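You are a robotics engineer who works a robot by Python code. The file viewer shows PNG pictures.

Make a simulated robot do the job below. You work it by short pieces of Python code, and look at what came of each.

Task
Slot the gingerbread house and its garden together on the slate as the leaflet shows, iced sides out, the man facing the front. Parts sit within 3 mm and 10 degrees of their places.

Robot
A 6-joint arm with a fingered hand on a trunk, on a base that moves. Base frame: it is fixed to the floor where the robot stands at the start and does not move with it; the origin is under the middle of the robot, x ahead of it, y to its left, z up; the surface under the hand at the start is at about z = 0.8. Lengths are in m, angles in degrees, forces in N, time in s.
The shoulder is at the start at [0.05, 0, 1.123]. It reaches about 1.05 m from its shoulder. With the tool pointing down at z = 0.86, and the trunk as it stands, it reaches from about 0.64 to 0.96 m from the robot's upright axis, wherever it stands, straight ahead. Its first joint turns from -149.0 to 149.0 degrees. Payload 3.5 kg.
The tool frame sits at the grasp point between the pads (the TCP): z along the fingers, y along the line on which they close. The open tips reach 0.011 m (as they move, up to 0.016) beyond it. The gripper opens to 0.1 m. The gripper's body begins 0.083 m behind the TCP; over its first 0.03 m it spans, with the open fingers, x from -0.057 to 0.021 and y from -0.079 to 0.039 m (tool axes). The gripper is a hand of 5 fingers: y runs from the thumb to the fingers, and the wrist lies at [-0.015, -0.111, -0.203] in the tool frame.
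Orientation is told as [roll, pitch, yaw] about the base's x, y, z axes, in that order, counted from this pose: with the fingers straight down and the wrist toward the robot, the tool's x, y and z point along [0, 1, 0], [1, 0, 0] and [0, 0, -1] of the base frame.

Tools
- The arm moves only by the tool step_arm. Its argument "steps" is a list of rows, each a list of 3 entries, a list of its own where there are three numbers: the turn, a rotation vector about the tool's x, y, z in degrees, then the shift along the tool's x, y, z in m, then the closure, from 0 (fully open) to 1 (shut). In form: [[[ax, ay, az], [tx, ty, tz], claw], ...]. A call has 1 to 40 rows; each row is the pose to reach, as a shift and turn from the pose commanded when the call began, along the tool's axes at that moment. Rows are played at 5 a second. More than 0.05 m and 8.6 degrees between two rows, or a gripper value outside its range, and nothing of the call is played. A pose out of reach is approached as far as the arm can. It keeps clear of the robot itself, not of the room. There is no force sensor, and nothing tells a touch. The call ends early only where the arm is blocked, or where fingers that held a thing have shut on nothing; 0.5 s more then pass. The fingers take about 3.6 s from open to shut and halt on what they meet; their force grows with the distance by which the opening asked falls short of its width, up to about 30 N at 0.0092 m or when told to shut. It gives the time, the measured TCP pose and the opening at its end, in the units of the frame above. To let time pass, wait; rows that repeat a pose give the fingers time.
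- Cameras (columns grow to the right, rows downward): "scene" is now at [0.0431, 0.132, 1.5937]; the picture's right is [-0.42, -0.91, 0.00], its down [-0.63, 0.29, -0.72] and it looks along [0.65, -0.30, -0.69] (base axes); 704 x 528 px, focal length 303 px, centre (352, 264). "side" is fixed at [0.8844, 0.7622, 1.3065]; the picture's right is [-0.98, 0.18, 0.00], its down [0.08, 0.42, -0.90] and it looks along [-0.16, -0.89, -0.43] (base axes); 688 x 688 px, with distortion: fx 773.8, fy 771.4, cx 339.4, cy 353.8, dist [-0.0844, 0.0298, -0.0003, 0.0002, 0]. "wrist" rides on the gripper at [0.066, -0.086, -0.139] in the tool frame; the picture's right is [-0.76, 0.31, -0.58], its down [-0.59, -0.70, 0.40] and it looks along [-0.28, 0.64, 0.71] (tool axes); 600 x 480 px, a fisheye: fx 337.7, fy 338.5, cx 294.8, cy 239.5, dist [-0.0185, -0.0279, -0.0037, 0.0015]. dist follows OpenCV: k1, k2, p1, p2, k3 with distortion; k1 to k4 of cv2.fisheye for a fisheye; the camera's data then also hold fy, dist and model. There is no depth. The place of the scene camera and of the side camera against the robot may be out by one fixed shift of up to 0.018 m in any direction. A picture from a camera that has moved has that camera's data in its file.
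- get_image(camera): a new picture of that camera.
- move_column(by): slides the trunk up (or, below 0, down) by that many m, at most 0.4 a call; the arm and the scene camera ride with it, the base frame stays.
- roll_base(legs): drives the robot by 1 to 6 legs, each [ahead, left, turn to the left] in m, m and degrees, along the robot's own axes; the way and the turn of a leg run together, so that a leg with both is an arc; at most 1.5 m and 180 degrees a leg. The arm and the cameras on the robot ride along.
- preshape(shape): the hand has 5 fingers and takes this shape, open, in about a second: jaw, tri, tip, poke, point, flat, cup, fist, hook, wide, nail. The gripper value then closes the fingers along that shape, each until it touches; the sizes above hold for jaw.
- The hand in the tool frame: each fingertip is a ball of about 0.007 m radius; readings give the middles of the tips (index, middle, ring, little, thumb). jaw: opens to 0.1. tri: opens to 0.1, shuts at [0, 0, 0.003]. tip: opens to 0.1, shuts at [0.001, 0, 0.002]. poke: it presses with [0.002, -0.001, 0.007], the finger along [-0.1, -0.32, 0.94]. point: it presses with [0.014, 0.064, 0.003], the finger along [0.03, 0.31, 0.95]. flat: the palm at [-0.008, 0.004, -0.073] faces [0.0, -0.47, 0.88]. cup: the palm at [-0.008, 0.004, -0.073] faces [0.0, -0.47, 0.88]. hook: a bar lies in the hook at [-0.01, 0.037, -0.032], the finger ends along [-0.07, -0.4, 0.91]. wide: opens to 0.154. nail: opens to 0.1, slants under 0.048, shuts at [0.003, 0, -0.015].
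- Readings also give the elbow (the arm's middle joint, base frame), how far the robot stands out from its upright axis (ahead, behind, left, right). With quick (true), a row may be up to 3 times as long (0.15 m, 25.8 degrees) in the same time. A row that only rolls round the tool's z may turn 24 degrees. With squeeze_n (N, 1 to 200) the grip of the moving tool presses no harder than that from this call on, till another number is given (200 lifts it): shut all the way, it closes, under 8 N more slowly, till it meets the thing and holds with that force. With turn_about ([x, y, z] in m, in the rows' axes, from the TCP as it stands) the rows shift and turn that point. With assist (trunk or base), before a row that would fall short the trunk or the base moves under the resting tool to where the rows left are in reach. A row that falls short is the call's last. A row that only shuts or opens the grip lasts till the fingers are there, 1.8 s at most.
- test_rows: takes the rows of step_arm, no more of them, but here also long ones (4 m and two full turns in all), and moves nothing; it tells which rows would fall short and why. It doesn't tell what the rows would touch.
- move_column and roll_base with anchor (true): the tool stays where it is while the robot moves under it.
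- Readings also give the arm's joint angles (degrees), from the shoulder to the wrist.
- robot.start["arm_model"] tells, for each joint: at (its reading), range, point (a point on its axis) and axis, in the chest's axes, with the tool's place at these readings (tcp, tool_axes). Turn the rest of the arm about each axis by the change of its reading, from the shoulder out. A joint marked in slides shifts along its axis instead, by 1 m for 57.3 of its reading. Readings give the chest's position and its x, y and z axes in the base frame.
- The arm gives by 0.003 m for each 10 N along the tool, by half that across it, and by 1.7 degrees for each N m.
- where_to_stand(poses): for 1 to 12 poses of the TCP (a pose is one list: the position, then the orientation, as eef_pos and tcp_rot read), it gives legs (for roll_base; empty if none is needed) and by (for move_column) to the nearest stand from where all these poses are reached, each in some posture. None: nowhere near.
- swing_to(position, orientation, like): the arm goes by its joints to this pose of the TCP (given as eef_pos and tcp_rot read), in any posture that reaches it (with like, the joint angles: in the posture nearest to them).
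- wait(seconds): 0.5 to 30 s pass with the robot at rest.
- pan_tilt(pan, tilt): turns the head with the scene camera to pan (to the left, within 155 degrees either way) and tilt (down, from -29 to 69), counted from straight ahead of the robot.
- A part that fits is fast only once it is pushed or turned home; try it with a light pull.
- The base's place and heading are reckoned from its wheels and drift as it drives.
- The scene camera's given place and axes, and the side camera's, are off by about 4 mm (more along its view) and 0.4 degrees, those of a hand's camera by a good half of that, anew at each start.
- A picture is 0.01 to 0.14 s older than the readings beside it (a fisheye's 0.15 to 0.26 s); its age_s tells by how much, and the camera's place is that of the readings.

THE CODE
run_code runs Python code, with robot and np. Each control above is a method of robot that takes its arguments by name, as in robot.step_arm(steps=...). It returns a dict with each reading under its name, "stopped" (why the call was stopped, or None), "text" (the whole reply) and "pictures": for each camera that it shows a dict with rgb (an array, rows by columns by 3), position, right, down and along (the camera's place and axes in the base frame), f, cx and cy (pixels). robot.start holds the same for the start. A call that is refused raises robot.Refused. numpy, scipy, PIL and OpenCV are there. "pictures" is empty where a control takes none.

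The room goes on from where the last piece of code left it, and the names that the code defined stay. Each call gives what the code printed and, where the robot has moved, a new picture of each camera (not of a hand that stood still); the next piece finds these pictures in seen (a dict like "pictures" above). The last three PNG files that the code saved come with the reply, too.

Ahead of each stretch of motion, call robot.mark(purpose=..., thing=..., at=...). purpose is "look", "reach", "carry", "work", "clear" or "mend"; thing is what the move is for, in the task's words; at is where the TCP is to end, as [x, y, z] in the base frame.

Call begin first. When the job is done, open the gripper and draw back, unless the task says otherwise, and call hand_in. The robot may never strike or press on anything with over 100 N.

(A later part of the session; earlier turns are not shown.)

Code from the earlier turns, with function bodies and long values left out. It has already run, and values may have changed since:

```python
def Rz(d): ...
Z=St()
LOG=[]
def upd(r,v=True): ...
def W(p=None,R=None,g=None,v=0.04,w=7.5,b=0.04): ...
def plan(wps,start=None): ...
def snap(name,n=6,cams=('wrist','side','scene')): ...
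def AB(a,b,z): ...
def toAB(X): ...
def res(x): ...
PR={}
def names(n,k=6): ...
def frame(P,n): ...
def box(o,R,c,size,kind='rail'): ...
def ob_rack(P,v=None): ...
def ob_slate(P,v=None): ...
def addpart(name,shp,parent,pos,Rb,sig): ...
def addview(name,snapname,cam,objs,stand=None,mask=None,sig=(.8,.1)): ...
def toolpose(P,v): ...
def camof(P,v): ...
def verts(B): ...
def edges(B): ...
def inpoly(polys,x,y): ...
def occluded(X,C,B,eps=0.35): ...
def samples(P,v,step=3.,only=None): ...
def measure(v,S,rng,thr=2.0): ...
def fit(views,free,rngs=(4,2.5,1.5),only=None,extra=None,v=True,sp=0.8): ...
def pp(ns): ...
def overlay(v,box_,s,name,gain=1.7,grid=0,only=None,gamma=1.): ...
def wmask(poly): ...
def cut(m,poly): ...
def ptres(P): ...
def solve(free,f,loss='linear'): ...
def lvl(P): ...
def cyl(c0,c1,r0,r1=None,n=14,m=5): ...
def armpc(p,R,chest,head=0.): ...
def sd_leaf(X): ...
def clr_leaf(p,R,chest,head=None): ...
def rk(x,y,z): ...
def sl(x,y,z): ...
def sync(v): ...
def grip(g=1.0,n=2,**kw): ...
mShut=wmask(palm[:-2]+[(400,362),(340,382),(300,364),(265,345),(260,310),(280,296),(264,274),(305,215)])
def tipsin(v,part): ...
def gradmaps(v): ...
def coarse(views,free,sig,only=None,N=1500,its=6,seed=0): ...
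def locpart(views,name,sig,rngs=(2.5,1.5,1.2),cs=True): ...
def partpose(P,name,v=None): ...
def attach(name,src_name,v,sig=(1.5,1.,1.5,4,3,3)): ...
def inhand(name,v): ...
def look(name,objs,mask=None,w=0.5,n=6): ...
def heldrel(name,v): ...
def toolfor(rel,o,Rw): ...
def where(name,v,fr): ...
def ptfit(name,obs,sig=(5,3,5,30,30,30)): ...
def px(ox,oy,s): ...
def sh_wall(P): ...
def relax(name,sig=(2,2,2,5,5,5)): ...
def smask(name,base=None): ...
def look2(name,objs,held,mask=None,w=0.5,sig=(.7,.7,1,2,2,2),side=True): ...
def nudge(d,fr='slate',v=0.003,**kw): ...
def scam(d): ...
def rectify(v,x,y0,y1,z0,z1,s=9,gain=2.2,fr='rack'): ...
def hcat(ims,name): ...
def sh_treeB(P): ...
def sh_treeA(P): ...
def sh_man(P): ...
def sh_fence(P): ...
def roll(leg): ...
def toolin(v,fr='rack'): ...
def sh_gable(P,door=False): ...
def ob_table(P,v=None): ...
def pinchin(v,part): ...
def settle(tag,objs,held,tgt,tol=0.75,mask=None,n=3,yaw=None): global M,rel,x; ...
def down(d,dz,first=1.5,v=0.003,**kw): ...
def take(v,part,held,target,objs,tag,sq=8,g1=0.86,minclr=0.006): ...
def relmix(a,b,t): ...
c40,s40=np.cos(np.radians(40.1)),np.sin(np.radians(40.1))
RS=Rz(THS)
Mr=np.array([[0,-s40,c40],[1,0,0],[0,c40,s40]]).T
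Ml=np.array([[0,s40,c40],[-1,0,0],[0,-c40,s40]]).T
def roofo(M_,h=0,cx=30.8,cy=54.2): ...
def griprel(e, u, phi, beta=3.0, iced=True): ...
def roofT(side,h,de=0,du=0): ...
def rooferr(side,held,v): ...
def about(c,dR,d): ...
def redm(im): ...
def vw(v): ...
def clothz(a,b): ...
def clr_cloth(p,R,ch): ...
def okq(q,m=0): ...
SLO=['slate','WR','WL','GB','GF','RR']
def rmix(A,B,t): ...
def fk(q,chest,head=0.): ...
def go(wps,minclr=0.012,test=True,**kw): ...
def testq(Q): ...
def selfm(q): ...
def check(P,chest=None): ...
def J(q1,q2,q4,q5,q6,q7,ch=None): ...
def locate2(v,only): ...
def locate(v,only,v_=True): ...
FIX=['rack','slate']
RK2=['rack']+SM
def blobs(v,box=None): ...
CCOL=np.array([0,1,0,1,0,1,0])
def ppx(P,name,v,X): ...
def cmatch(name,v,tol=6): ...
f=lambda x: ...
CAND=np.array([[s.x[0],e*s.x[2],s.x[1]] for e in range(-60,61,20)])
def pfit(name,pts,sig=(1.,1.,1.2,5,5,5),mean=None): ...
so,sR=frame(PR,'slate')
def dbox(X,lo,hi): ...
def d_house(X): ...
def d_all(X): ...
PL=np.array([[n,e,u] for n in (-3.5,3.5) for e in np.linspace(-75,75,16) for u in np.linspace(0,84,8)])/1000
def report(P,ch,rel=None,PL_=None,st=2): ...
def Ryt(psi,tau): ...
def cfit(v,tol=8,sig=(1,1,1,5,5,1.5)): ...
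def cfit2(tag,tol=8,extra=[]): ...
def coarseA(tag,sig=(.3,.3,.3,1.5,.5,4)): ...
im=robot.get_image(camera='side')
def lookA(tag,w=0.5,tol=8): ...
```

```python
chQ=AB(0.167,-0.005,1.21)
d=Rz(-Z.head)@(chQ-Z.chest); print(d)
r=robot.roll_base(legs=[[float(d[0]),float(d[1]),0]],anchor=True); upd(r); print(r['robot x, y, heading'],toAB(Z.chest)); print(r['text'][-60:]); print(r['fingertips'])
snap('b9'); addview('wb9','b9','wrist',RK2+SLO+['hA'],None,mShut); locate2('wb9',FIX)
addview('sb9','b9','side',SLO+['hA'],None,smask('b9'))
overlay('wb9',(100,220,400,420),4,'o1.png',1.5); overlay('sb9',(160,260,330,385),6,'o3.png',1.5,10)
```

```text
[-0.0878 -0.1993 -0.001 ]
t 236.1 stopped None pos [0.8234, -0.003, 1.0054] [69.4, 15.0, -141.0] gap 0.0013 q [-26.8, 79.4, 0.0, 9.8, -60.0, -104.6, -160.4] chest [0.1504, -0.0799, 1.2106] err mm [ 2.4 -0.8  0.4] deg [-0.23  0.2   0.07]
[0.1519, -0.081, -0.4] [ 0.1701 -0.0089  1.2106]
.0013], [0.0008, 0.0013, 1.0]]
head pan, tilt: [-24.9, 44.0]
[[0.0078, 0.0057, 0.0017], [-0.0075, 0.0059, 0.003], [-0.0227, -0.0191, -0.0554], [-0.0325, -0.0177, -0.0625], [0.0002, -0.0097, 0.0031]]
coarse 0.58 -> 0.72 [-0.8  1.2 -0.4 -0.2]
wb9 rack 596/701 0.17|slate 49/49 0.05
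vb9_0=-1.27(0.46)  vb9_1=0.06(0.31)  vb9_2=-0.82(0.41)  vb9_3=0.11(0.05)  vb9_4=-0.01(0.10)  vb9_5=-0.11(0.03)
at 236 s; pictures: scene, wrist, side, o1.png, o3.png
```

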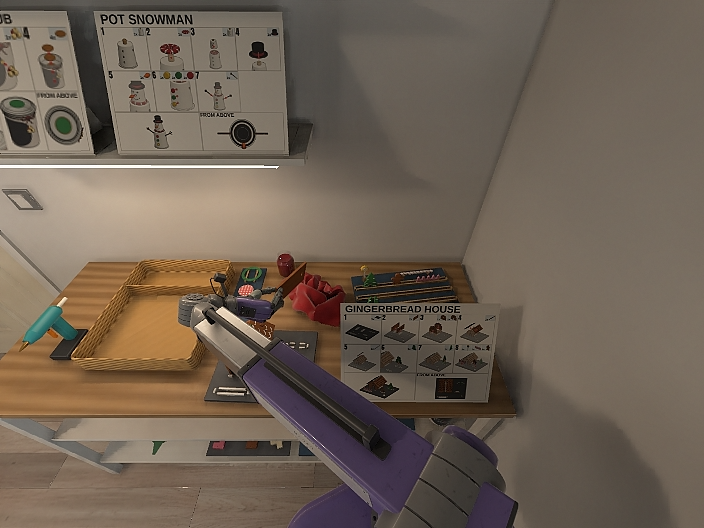

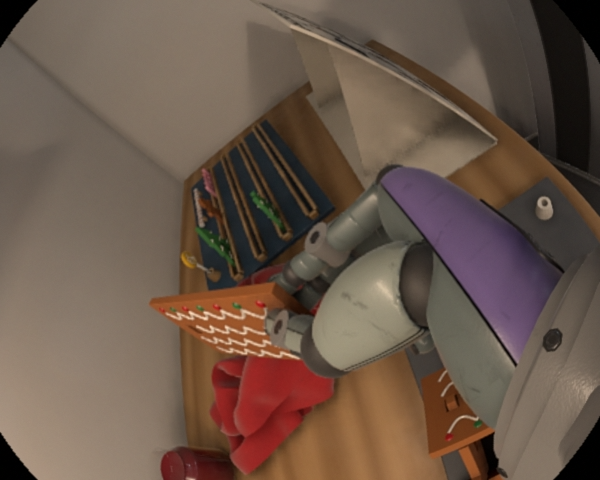

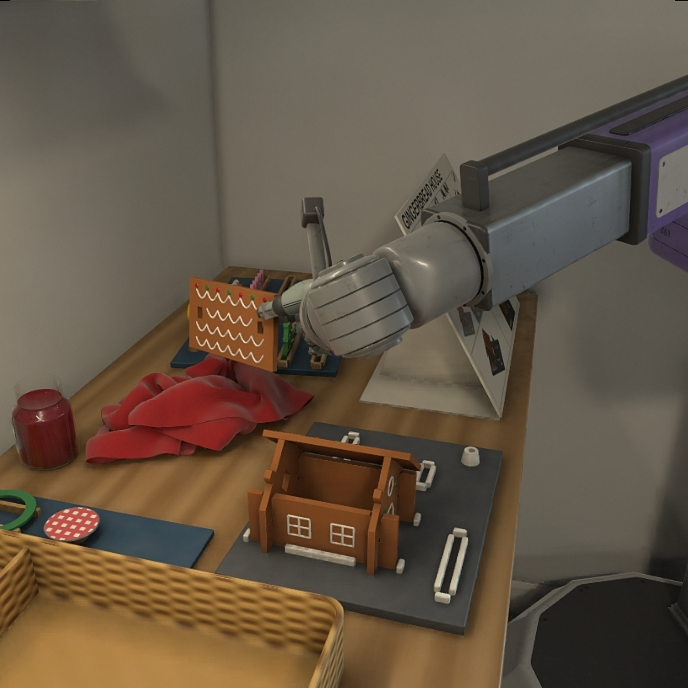

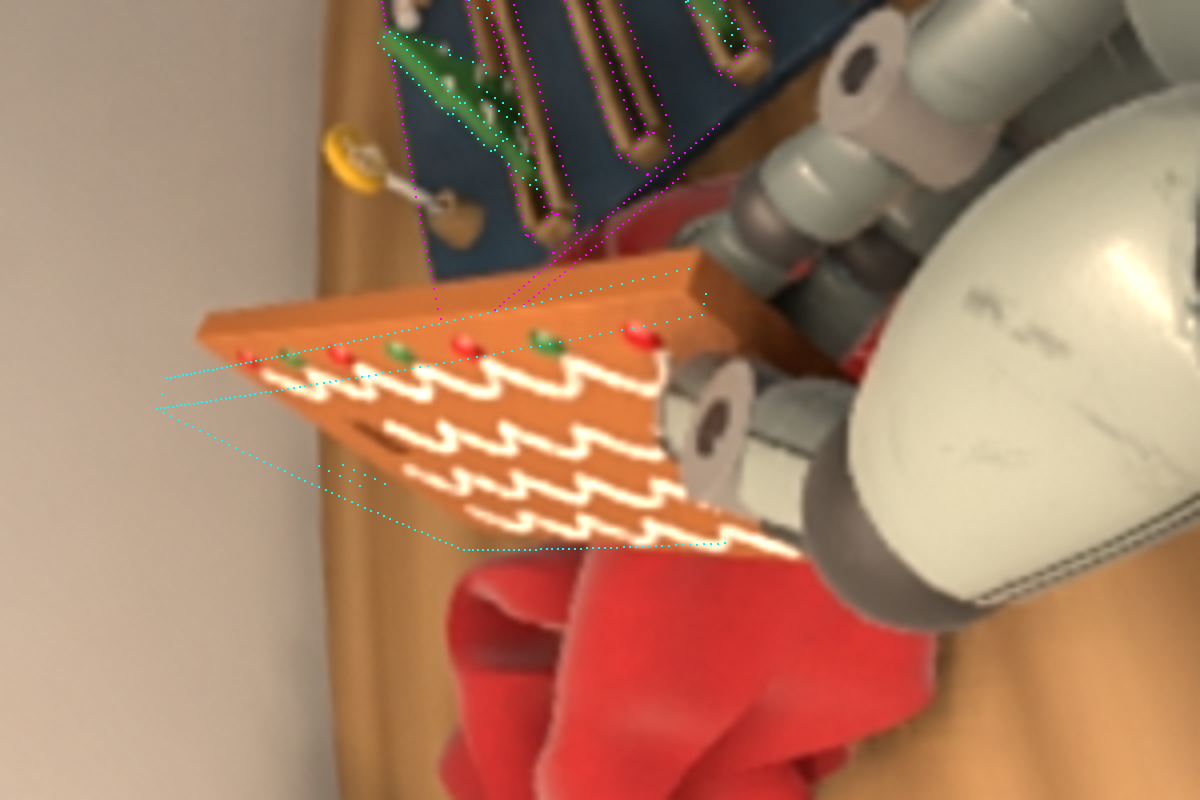

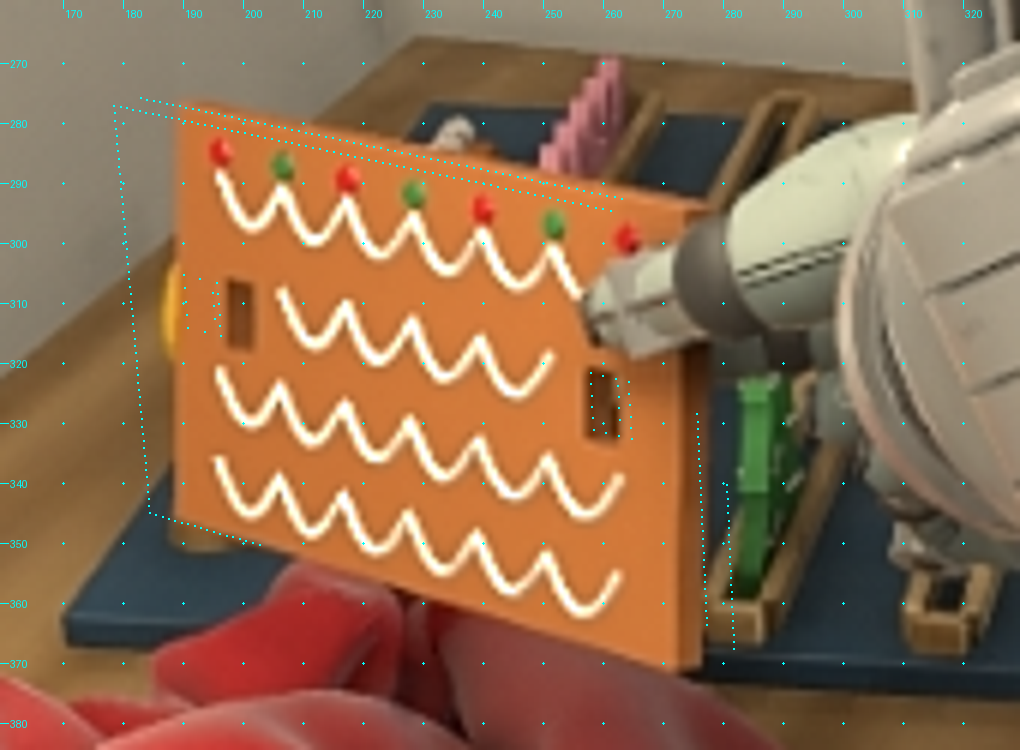

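```python
DRIFT=np.array([-1.0,0,0,0,0,-0.1])
def fitA(tag,sd=(3,3,5)):
    vs=['w'+tag,'s'+tag]; B={v:blobs(v) for v in vs}; ns=names('hA_'); m=np.array([PR[n] for n in ns]); rg=np.random.default_rng(0); best=None
    for k in range(600):
        x=m.copy(); x[3:]+=rg.normal(size=3)*sd*(k>0); P={**PR,**dict(zip(ns,x))}; c=0
        for v in vs:
            U=ppx(P,'hA',v,CAND); D=np.linalg.norm(U[:,None]-B[v][None,:,1:3],axis=2)+100*(CCOL[:,None]!=B[v][None,:,0]); c+=np.minimum(D.min(1),5).sum()
        if best is None or c<best[0]: best=(c,x)
    PR.update(zip(ns,best[1])); cfit2(tag,4); coarseA(tag,(.3,.3,.3,1,.5,3))
PR['hA_5']=-4; fitA('b9')
overlay('wb9',(100,220,400,420),4,'o1.png',1.5); overlay('sb9',(160,260,330,385),6,'o3.png',1.5)
sync('wb9'); rel=heldrel('hA','wb9')
for k in ('GB','GF'):
    o,Rw_=partpose(PR,k,'wb9'); 
    for sg in (1,-1): print(k,np.round(sR.T@(o+Rw_@[0,sg*(39.9*c40+9*s40),99.5-39.9*s40+9*c40]-so),2))
```

```text
pfit 12 [ 0.3  -0.19  1.23 -0.74 -5.6  -0.83] rms px 0.35
pfit 12 [ 0.33 -0.12  1.21 -0.89 -5.63 -1.26] rms px 0.35
coarse 0.62 -> 0.71 [ 0.3  0.3 -0.1 -0.6 -0.  -0.8]
wb9 rack 584/685 0.20|treeA 47/56 0.46|treeB 49/56 0.48|man 27/30 0.27|fence 25/31 0.26|slate 49/49 0.18|WL 1/1 0.37|GB 57/57 0.25|RR 74/74 0.25|hA 136/151 0.39
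sb9 slate 524/524 0.15|WR 106/113 0.40|WL 170/173 0.35|GB 125/130 0.18|GF 122/124 0.16|RR 144/144 0.11|hA 113/122 0.14
hA_0=0.59(0.24)  hA_1=0.71(0.34)  hA_2=1.09(0.48)  hA_3=-1.45(0.10)  hA_4=-5.81(0.13)  hA_5=-2.78(0.20)
pinch point in part [ 0.38 67.65 66.57] normal in tool [ -3.  -84.7   4.4] e in tool [-15.2  -3.4 -74.4]
tips in part frame (idx,mid,thumb) [[-5.8, 66.5, 74.0], [-5.1, 69.3, 58.9], [10.0, 68.1, 67.4]]
sync [ 0.77 -0.76  0.15] [-0.07  0.3   0.01]
GB [84.3  89.88 81.05]
GB [84.11 17.25 80.71]
GF [-23.6   17.2   80.82]
GF [-23.27  89.83  80.96]
at 236 s; pictures: o1.png, o3.png
```

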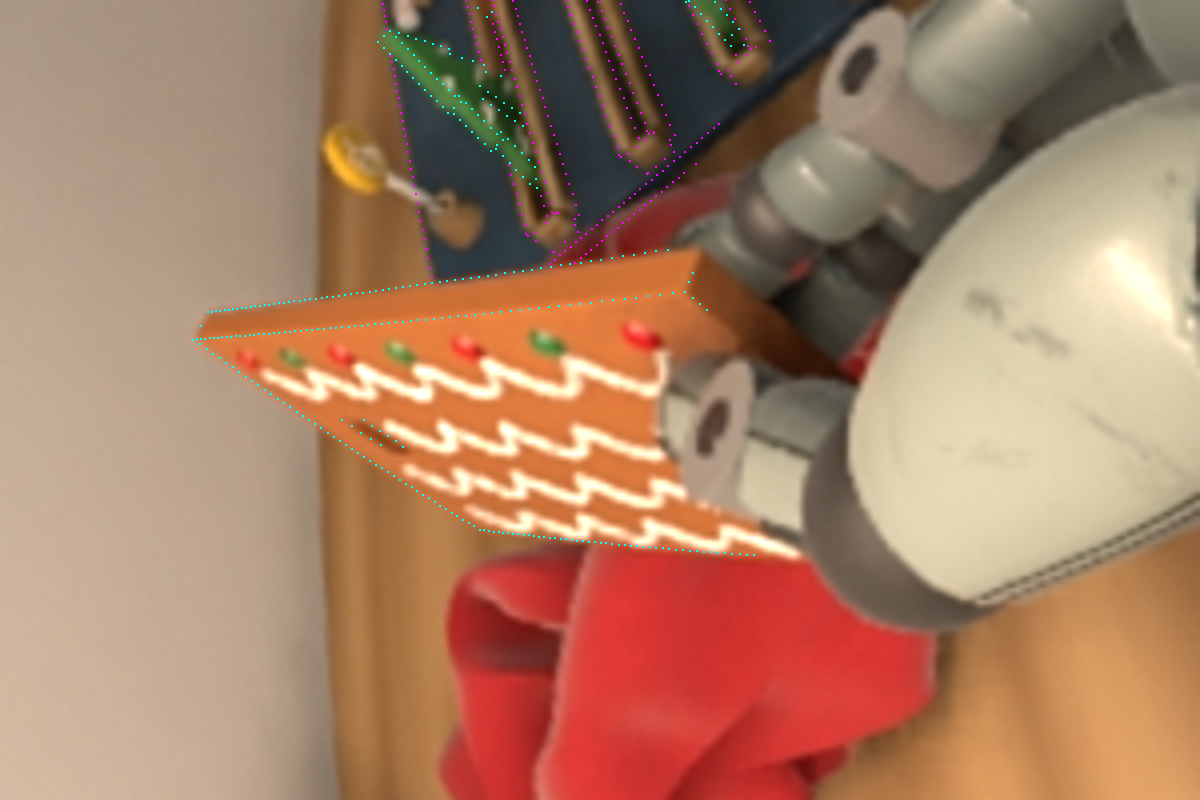

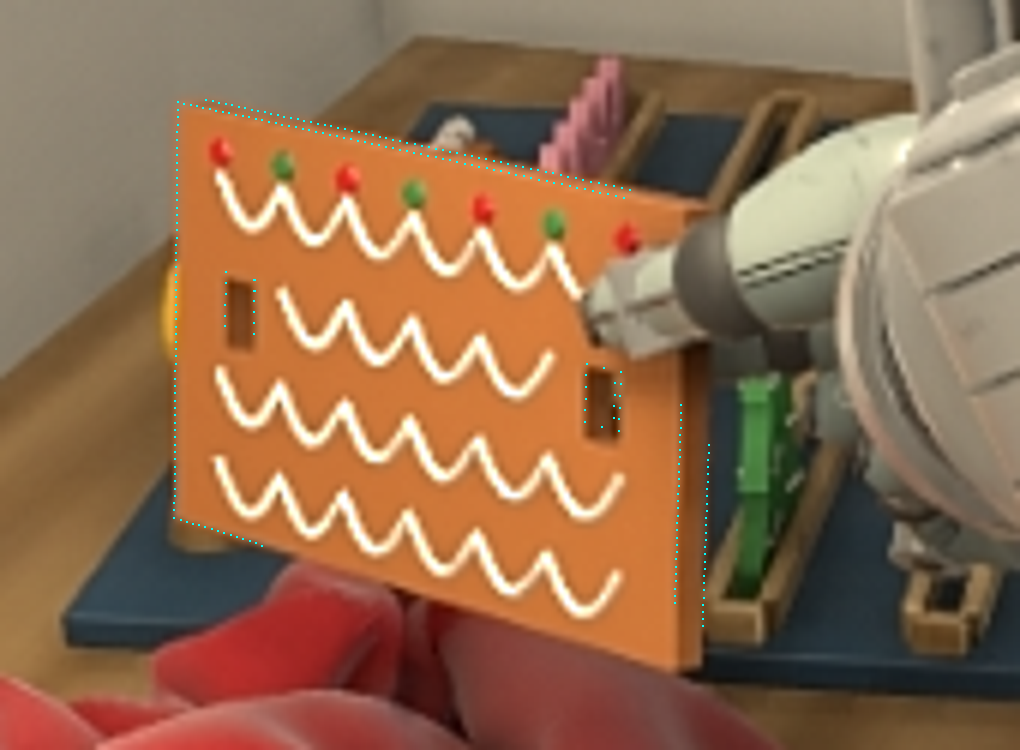

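```python
def roofT(side,h,de=0,du=0,tilt=0):
    M_=(Mr if side=='R' else Ml); c=np.array([30.25 if side=='R' else 30.5,53.55,99.7])
    o=c+M_@np.array([3.5+h,de,du-39.9-(84.1-36.9)])
    if tilt:  # about the front hole, + lifts the far end
        k=o+M_@np.array([-3.5,54,47.2]); M_=M_@Rz(tilt); o=k-M_@np.array([-3.5,54,47.2])
    return sl(*o),RS@M_
pt,Rt=toolfor(rel,*roofT('L',0))
w2=[W(*toolfor(rel,*roofT('L',75,0,45,3)),v=0.025,w=5,b=0.025),W(*toolfor(rel,*roofT('L',28,0,0,3)),v=0.01)]
P=plan(w2); check(P); report(P,Z.chest,rel,PL)
go(w2)
look('c1',SLO+['hA'],w=0.5); addview('sc1','c1','side',SLO+['hA'],None,smask('c1')); fitA('c1',(5,3,5)); H=rooferr('L','hA','wc1')
overlay('wc1',(0,120,450,480),2.6,'o1.png',1.5); overlay('sc1',(220,370,450,590),5,'o3.png',1.5)
```

```text
rows 18 ok True qmin [ -48.    69.5    0.     3.4  -60.6 -104.2 -159.6] qmax [ -27.6   79.5    0.     9.6  -55.7  -73.7 -120.3] leaf clr 0.204 at 0 self 15.8
[0.743 0.347 1.005] [ -28.   79.    0.   10.  -60. -104. -160.] part ('cloth', 44) hand ('house', 74)
[0.717 0.369 1.002] [ -31.   79.    0.    8.  -58. -100. -155.] part ('house', 42) hand ('house', 60)
[0.683 0.396 0.998] [ -35.   79.    0.    7.  -56.  -94. -148.] part ('house', 21) hand ('house', 44)
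[0.649 0.424 0.994] [ -39.   79.    0.    5.  -56.  -88. -141.] part ('house', 16) hand ('house', 35)
[0.615 0.452 0.99 ] [ -44.   77.    0.    4.  -57.  -83. -134.] part ('house', 33) hand ('house', 29)
[0.586 0.476 0.979] [ -47.   75.    0.    3.  -59.  -77. -126.] part ('house', 54) hand ('house', 23)
[0.582 0.481 0.958] [ -48.   73.    0.    4.  -60.  -75. -124.] part ('house', 41) hand ('house', 21)
[0.582 0.482 0.938] [ -48.   71.    0.    4.  -60.  -74. -122.] part ('house', 27) hand ('house', 20)
[0.582 0.483 0.923] [ -48.   70.    0.    4.  -61.  -74. -120.] part ('house', 16) hand ('house', 20)
[0.582 0.483 0.921] [ -48.   70.    0.    5.  -61.  -74. -120.] part ('house', 15) hand ('house', 20)
rows 18 ok True qmin [ -48.    69.5    0.     3.4  -60.6 -104.2 -159.6] qmax [ -27.6   79.5    0.     9.6  -55.7  -73.7 -120.3] leaf clr 0.204 at 0 self 15.8
t 239.9 stopped None pos [0.7331, 0.1913, 0.92] [83.5, 53.3, -105.7] gap 0.0024 q [-47.6, 69.5, 0.0, 4.4, -60.9, -73.3, -120.6] chest [0.1499, -0.0795, 1.2106] err mm [ 1.3 -0.5 -1.1] deg [-0.23 -0.04  0.2 ]
gap 0.0024 [[0.0083, 0.0062, 0.002], [-0.0093, 0.0062, 0.0029], [0.0002, -0.0097, 0.0031]]
coarse 0.71 -> 0.76 [-0.3  2.   0.7]
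wc1 slate 312/312 0.16
vc1_0=-1.64(0.28)  vc1_1=2.12(0.26)  vc1_2=0.67(0.54)  vc1_3=-0.04(0.11)  vc1_4=0.02(0.11)  vc1_5=-0.07(0.07)
pfit 9 [ 0.99 -0.48 -0.97 -5.29 -6.53  1.3 ] rms px 0.31
pfit 9 [ 0.98 -0.51 -0.96 -5.22 -6.51  1.51] rms px 0.31
coarse 0.74 -> 0.77 [ 0.4 -0.2  0.1  0.3  0.2  1.1]
wc1 slate 309/310 0.18|WR 41/49 0.20|WL 4/4 0.43|GB 50/66 0.28|GF 49/57 0.38|RR 241/250 0.24|hA 131/144 0.32
sc1 slate 368/368 0.14|WR 14/15 0.19|WL 53/58 0.28|GB 37/39 0.26|GF 40/42 0.16|RR 32/32 0.16|hA 196/234 0.14
hA_0=1.06(0.16)  hA_1=-0.32(0.17)  hA_2=-0.32(0.18)  hA_3=-5.00(0.09)  hA_4=-6.46(0.09)  hA_5=2.49(0.18)
pinch point in part [-0.59 66.31 65.7 ] normal in tool [  2.  -81.6   8.2] e in tool [-14.1  -8.4 -73.5]
tips in part frame (idx,mid,thumb) [[-6.6, 64.3, 74.0], [-7.1, 67.8, 56.7], [9.0, 67.6, 65.9]]
holes underside (n,e,u): e- [26.43  3.52 -2.72] e+ [29.51  3.43  0.17] rot about n,e,u [ 1.48 -3.63 -1.68]
at 240 s; pictures: scene, wrist, side, o1.png, o3.png
```

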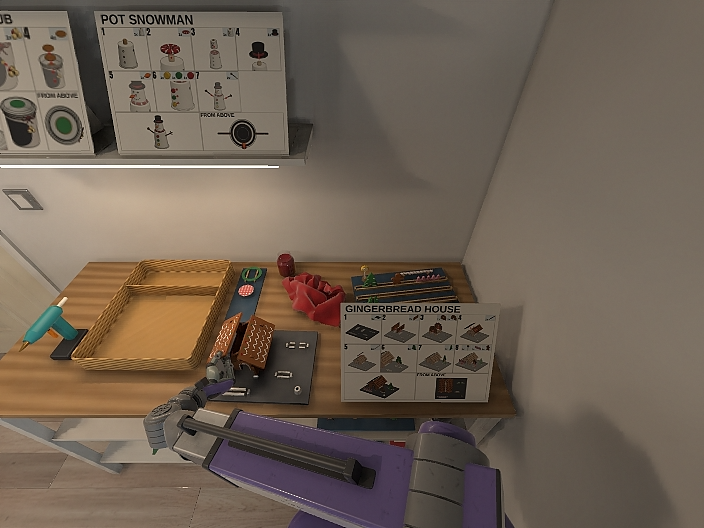

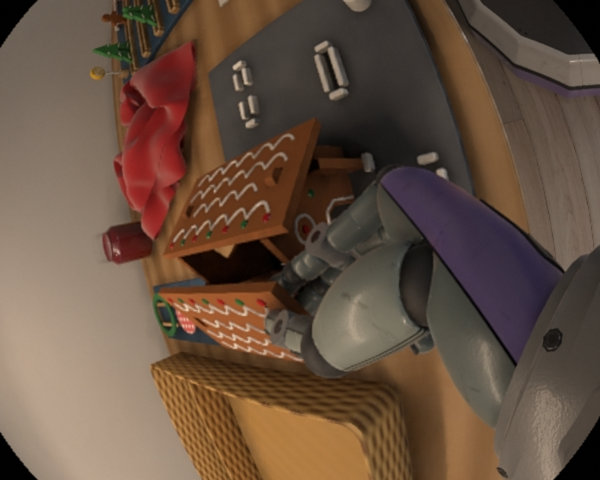

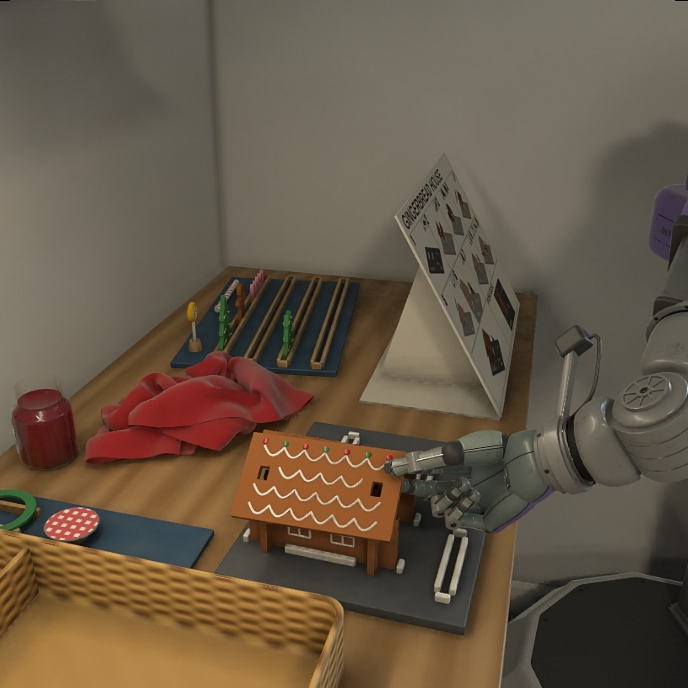

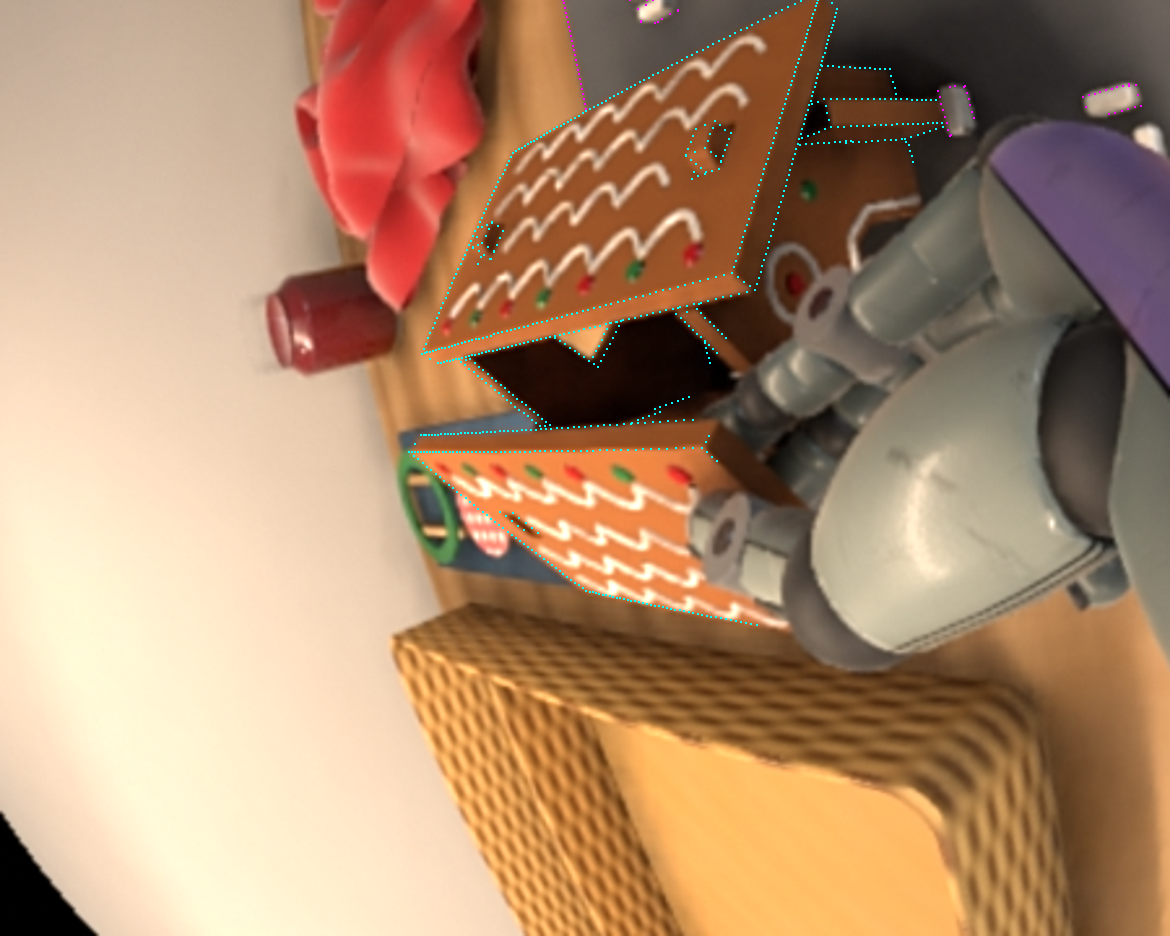

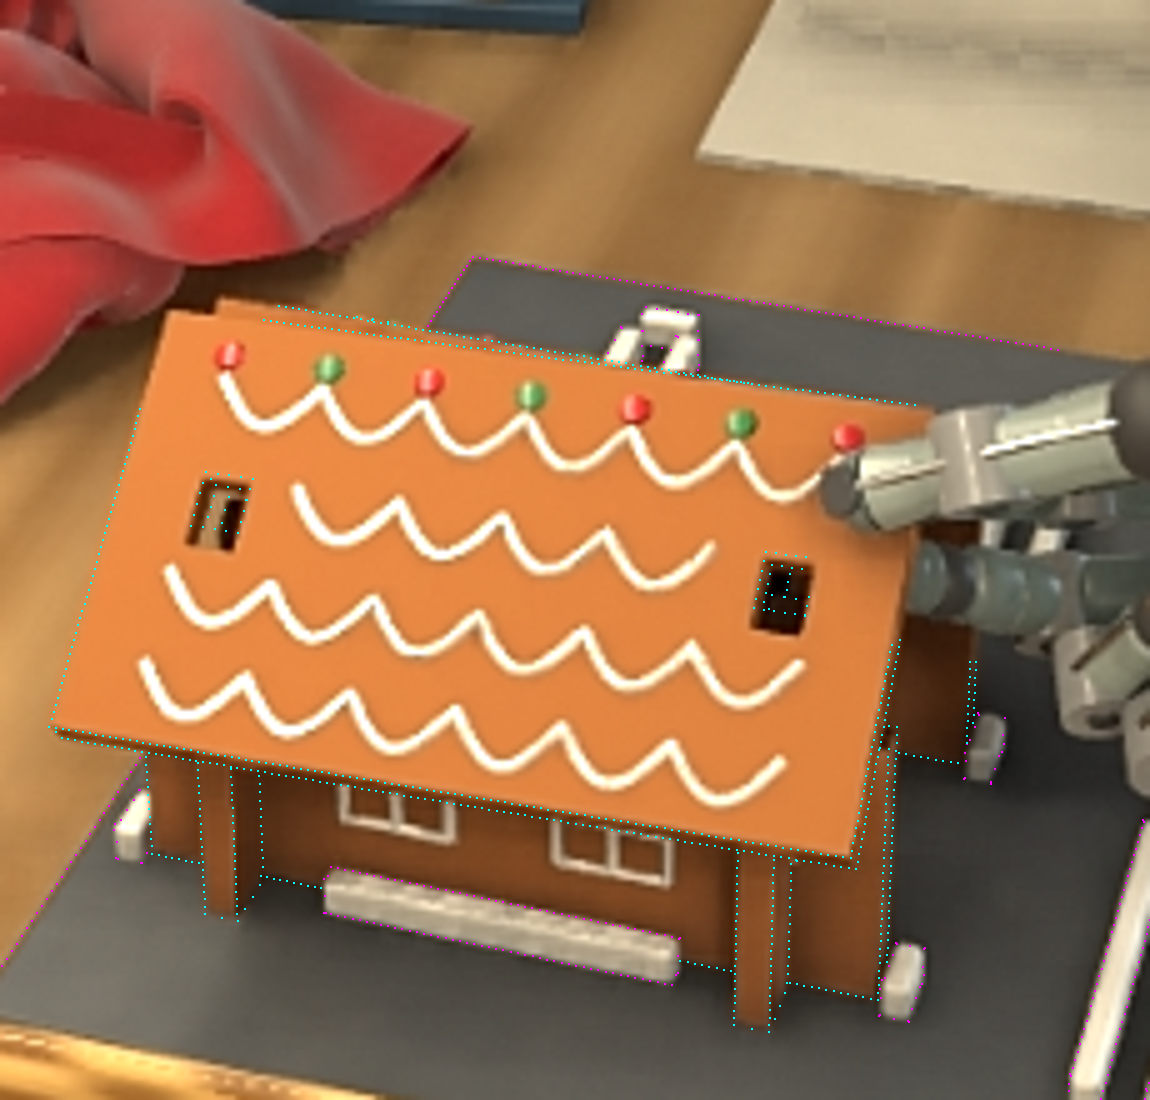

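```python
def lookL(tag,w=0.5):
    look(tag,SLO+['hA'],w=w); addview('s'+tag,tag,'side',SLO+['hA'],None,smask(tag)); fitA(tag,(2,1,3)); H=rooferr('L','hA','w'+tag); sync('w'+tag)
    overlay('w'+tag,(120,160,400,400),4,'o1.png',1.5); overlay('s'+tag,(220,400,450,590),5,'o3.png',1.5)
    return H,heldrel('hA','w'+tag)
sync('wc1'); rel=heldrel('hA','wc1')
go([W(*toolfor(rel,*roofT('L',16,0,0,-0.4)),v=0.004,w=1.5)])
H,rel2=lookL('c2')
```

```text
sync [-1.    1.    0.18] [-0.2   0.05  0.4 ]
rows 6 ok True qmin [ -48.1   67.7    0.     4.5  -63.2  -75.2 -121. ] qmax [ -48.1   69.4    0.     4.8  -60.9  -73.6 -120.6] leaf clr 0.283 at 5 self 44.8
t 242.2 stopped None pos [0.731, 0.1813, 0.9115] [85.2, 49.5, -104.6] gap 0.0026 q [-47.5, 67.7, 0.0, 4.7, -63.2, -74.9, -121.0] chest [0.1499, -0.0795, 1.2106] err mm [ 1.1 -3.4  0.3] deg [ 0.14 -0.05 -0.13]
gap 0.0026 [[0.0083, 0.0062, 0.002], [-0.0093, 0.0062, 0.0029], [-0.0003, -0.0098, 0.0021]]
coarse 0.50 -> 0.72 [ 0.1  2.7 -1.4]
wc2 slate 295/295 0.17
vc2_0=-1.05(0.30)  vc2_1=3.22(0.29)  vc2_2=-0.83(0.45)  vc2_3=0.01(0.10)  vc2_4=0.02(0.11)  vc2_5=-0.04(0.08)
pfit 10 [ 0.86 -0.63 -1.32 -4.24 -6.65  1.08] rms px 0.44
pfit 10 [ 0.86 -0.63 -1.32 -4.25 -6.65  1.06] rms px 0.44
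coarse 0.75 -> 0.79 [ 0.2 -0.   0.1  0.1  0.5  0.4]
wc2 slate 293/295 0.17|WR 39/40 0.20|GB 40/47 0.42|GF 42/50 0.42|RR 233/245 0.26|hA 136/145 0.25
sc2 slate 361/362 0.13|WR 12/13 0.18|WL 53/59 0.26|GB 39/39 0.22|GF 42/43 0.12|RR 44/44 0.19|hA 213/235 0.19
hA_0=0.66(0.15)  hA_1=-0.15(0.17)  hA_2=-0.47(0.19)  hA_3=-3.98(0.08)  hA_4=-6.42(0.09)  hA_5=2.00(0.19)
pinch point in part [-0.39 66.09 66.05] normal in tool [  1.5 -82.7   7.2] e in tool [-14.2  -7.3 -73.9]
tips in part frame (idx,mid,thumb) [[-6.4, 64.2, 74.3], [-6.8, 67.7, 57.0], [9.2, 68.3, 66.0]]
holes underside (n,e,u): e- [16.98  0.34  0.25] e+ [15.82  0.34  0.13] rot about n,e,u [-0.07 -0.04  0.62]
sync [-0.4  -0.35  0.14] [ 0.2  -0.01 -0.06]
at 243 s; pictures: scene, wrist, side, o1.png, o3.png
```

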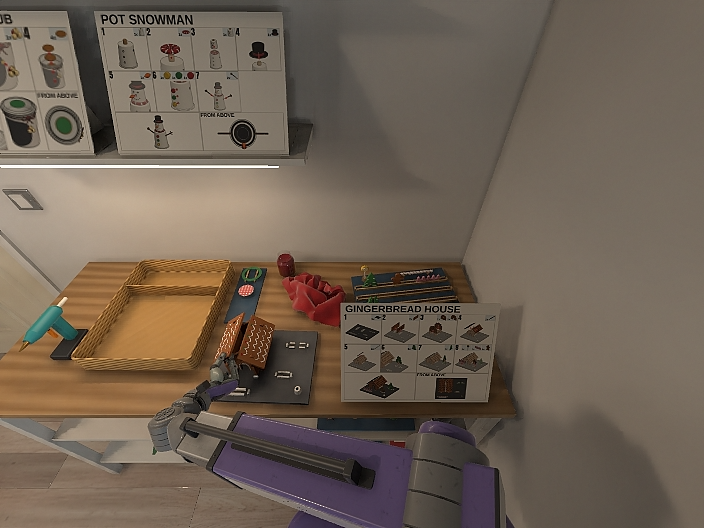

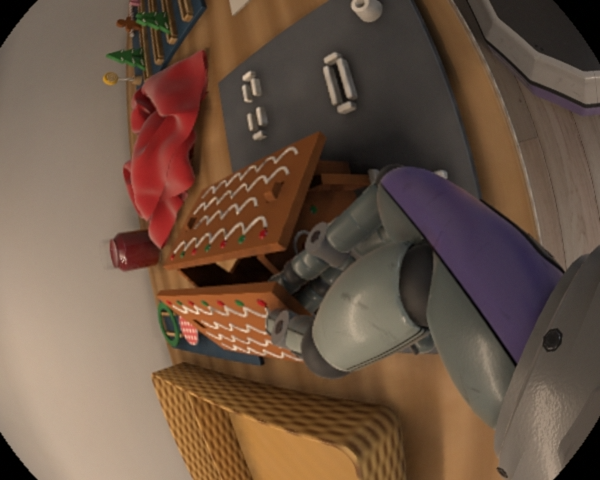

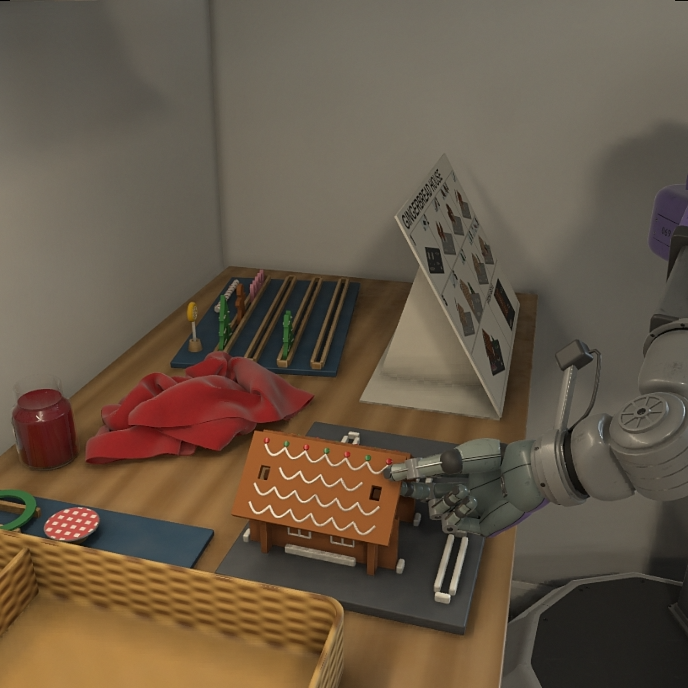

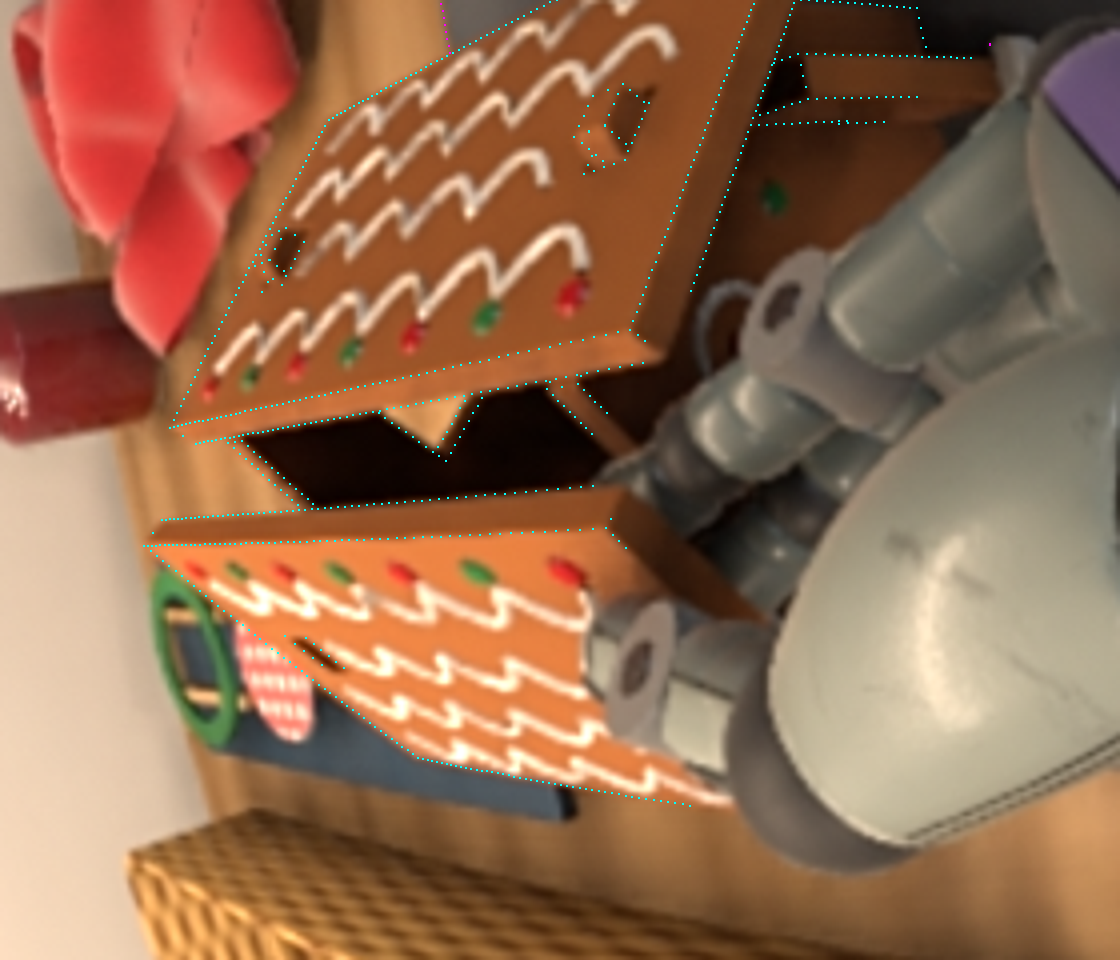

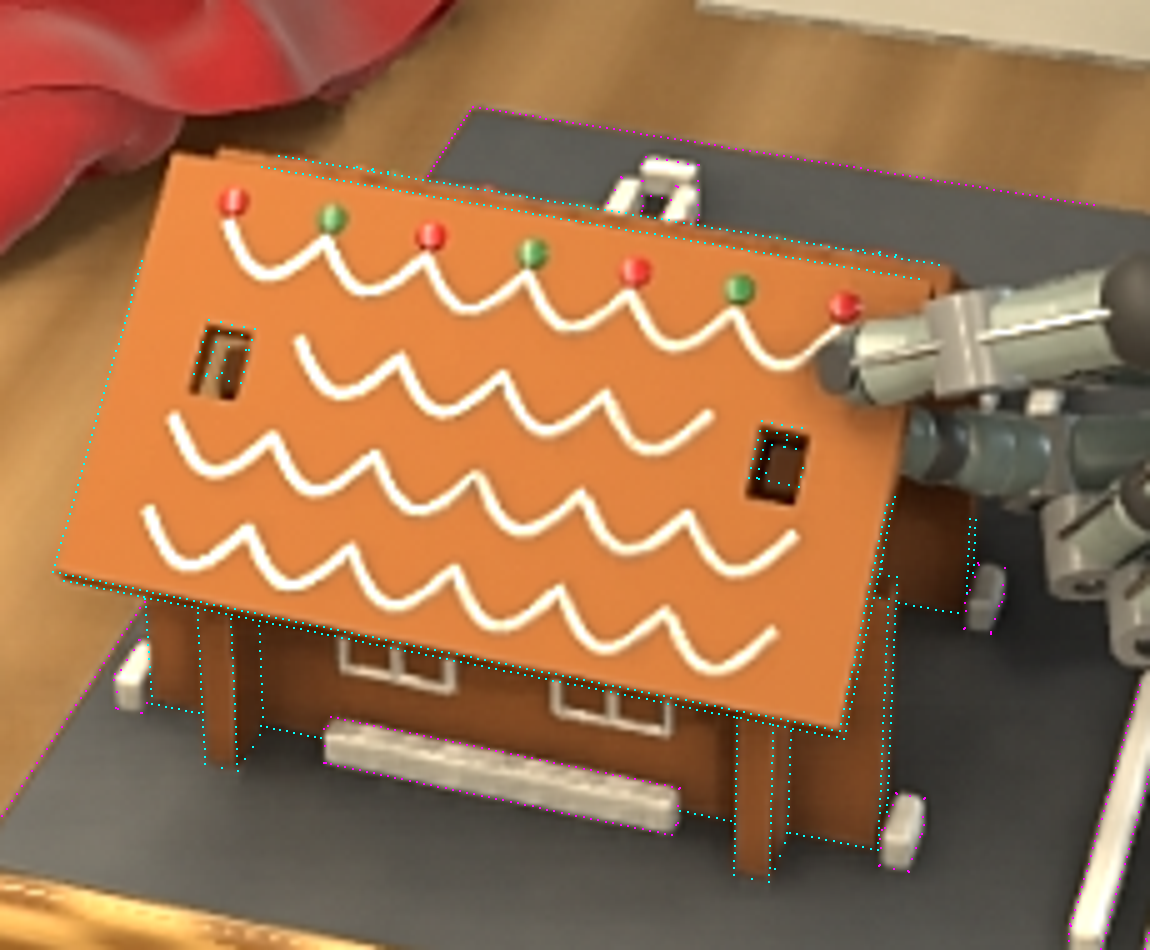

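```python
t_,Rt_=roofT('L',0); n_,e_,u_=Rt_.T
go([W(Z.p-0.008*n_,v=0.0025)])
H,rel3=lookL('c3')
```

```text
rows 6 ok True qmin [ -48.    67.     0.     4.6  -63.3  -75.1 -120.9] qmax [ -47.9   67.7    0.     4.8  -63.1  -74.7 -120.3] leaf clr 0.277 at 5 self 44.9
t 244.2 stopped None pos [0.7297, 0.1779, 0.9053] [85.3, 49.6, -104.4] gap 0.0019 q [-47.4, 67.0, 0.0, 4.6, -63.5, -74.5, -120.3] chest [0.1495, -0.08, 1.2096] err mm [ 2.5 -1.9  0.1] deg [ 0.01 -0.12  0.06]
gap 0.0019 [[0.0083, 0.0062, 0.002], [-0.009, 0.0074, 0.004], [-0.0003, -0.0098, 0.0021]]
coarse 0.67 -> 0.76 [-0.3  1.5 -0.4]
wc3 slate 300/302 0.17
vc3_0=-1.50(0.29)  vc3_1=1.64(0.28)  vc3_2=-0.23(0.32)  vc3_3=-0.03(0.09)  vc3_4=-0.00(0.10)  vc3_5=-0.09(0.08)
pfit 11 [ 0.83 -0.37 -0.88 -1.68 -3.55 -0.34] rms px 0.53
pfit 11 [ 1.21 -0.67 -1.23 -1.79 -3.86 -0.21] rms px 0.35
coarse 0.79 -> 0.81 [0.2 0.  0.1 0.2 0.1 0.5]
wc3 slate 300/303 0.17|WR 35/37 0.18|GB 29/39 0.41|GF 37/50 0.39|RR 233/247 0.27|hA 141/156 0.24
sc3 slate 358/360 0.13|WR 11/12 0.30|WL 59/64 0.30|GB 38/39 0.16|GF 41/45 0.26|RR 27/27 0.20|hA 223/231 0.22
hA_0=0.98(0.15)  hA_1=-0.23(0.17)  hA_2=-0.39(0.19)  hA_3=-1.41(0.09)  hA_4=-3.79(0.09)  hA_5=0.89(0.19)
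pinch point in part [-0.48 66.3  65.75] normal in tool [  0.7 -85.4   4.5] e in tool [-17.   -4.5 -72.4]
tips in part frame (idx,mid,thumb) [[-6.6, 64.3, 73.9], [-7.9, 67.4, 56.8], [9.2, 68.0, 65.8]]
holes underside (n,e,u): e- [15.39 -0.99  6.88] e+ [ 8.92 -1.32  1.51] rot about n,e,u [-2.85 -0.1   3.44]
sync [ 0.34 -0.31  0.55] [ 0.04 -0.15 -0.03]
at 245 s; pictures: scene, wrist, side, o1.png, o3.png
```

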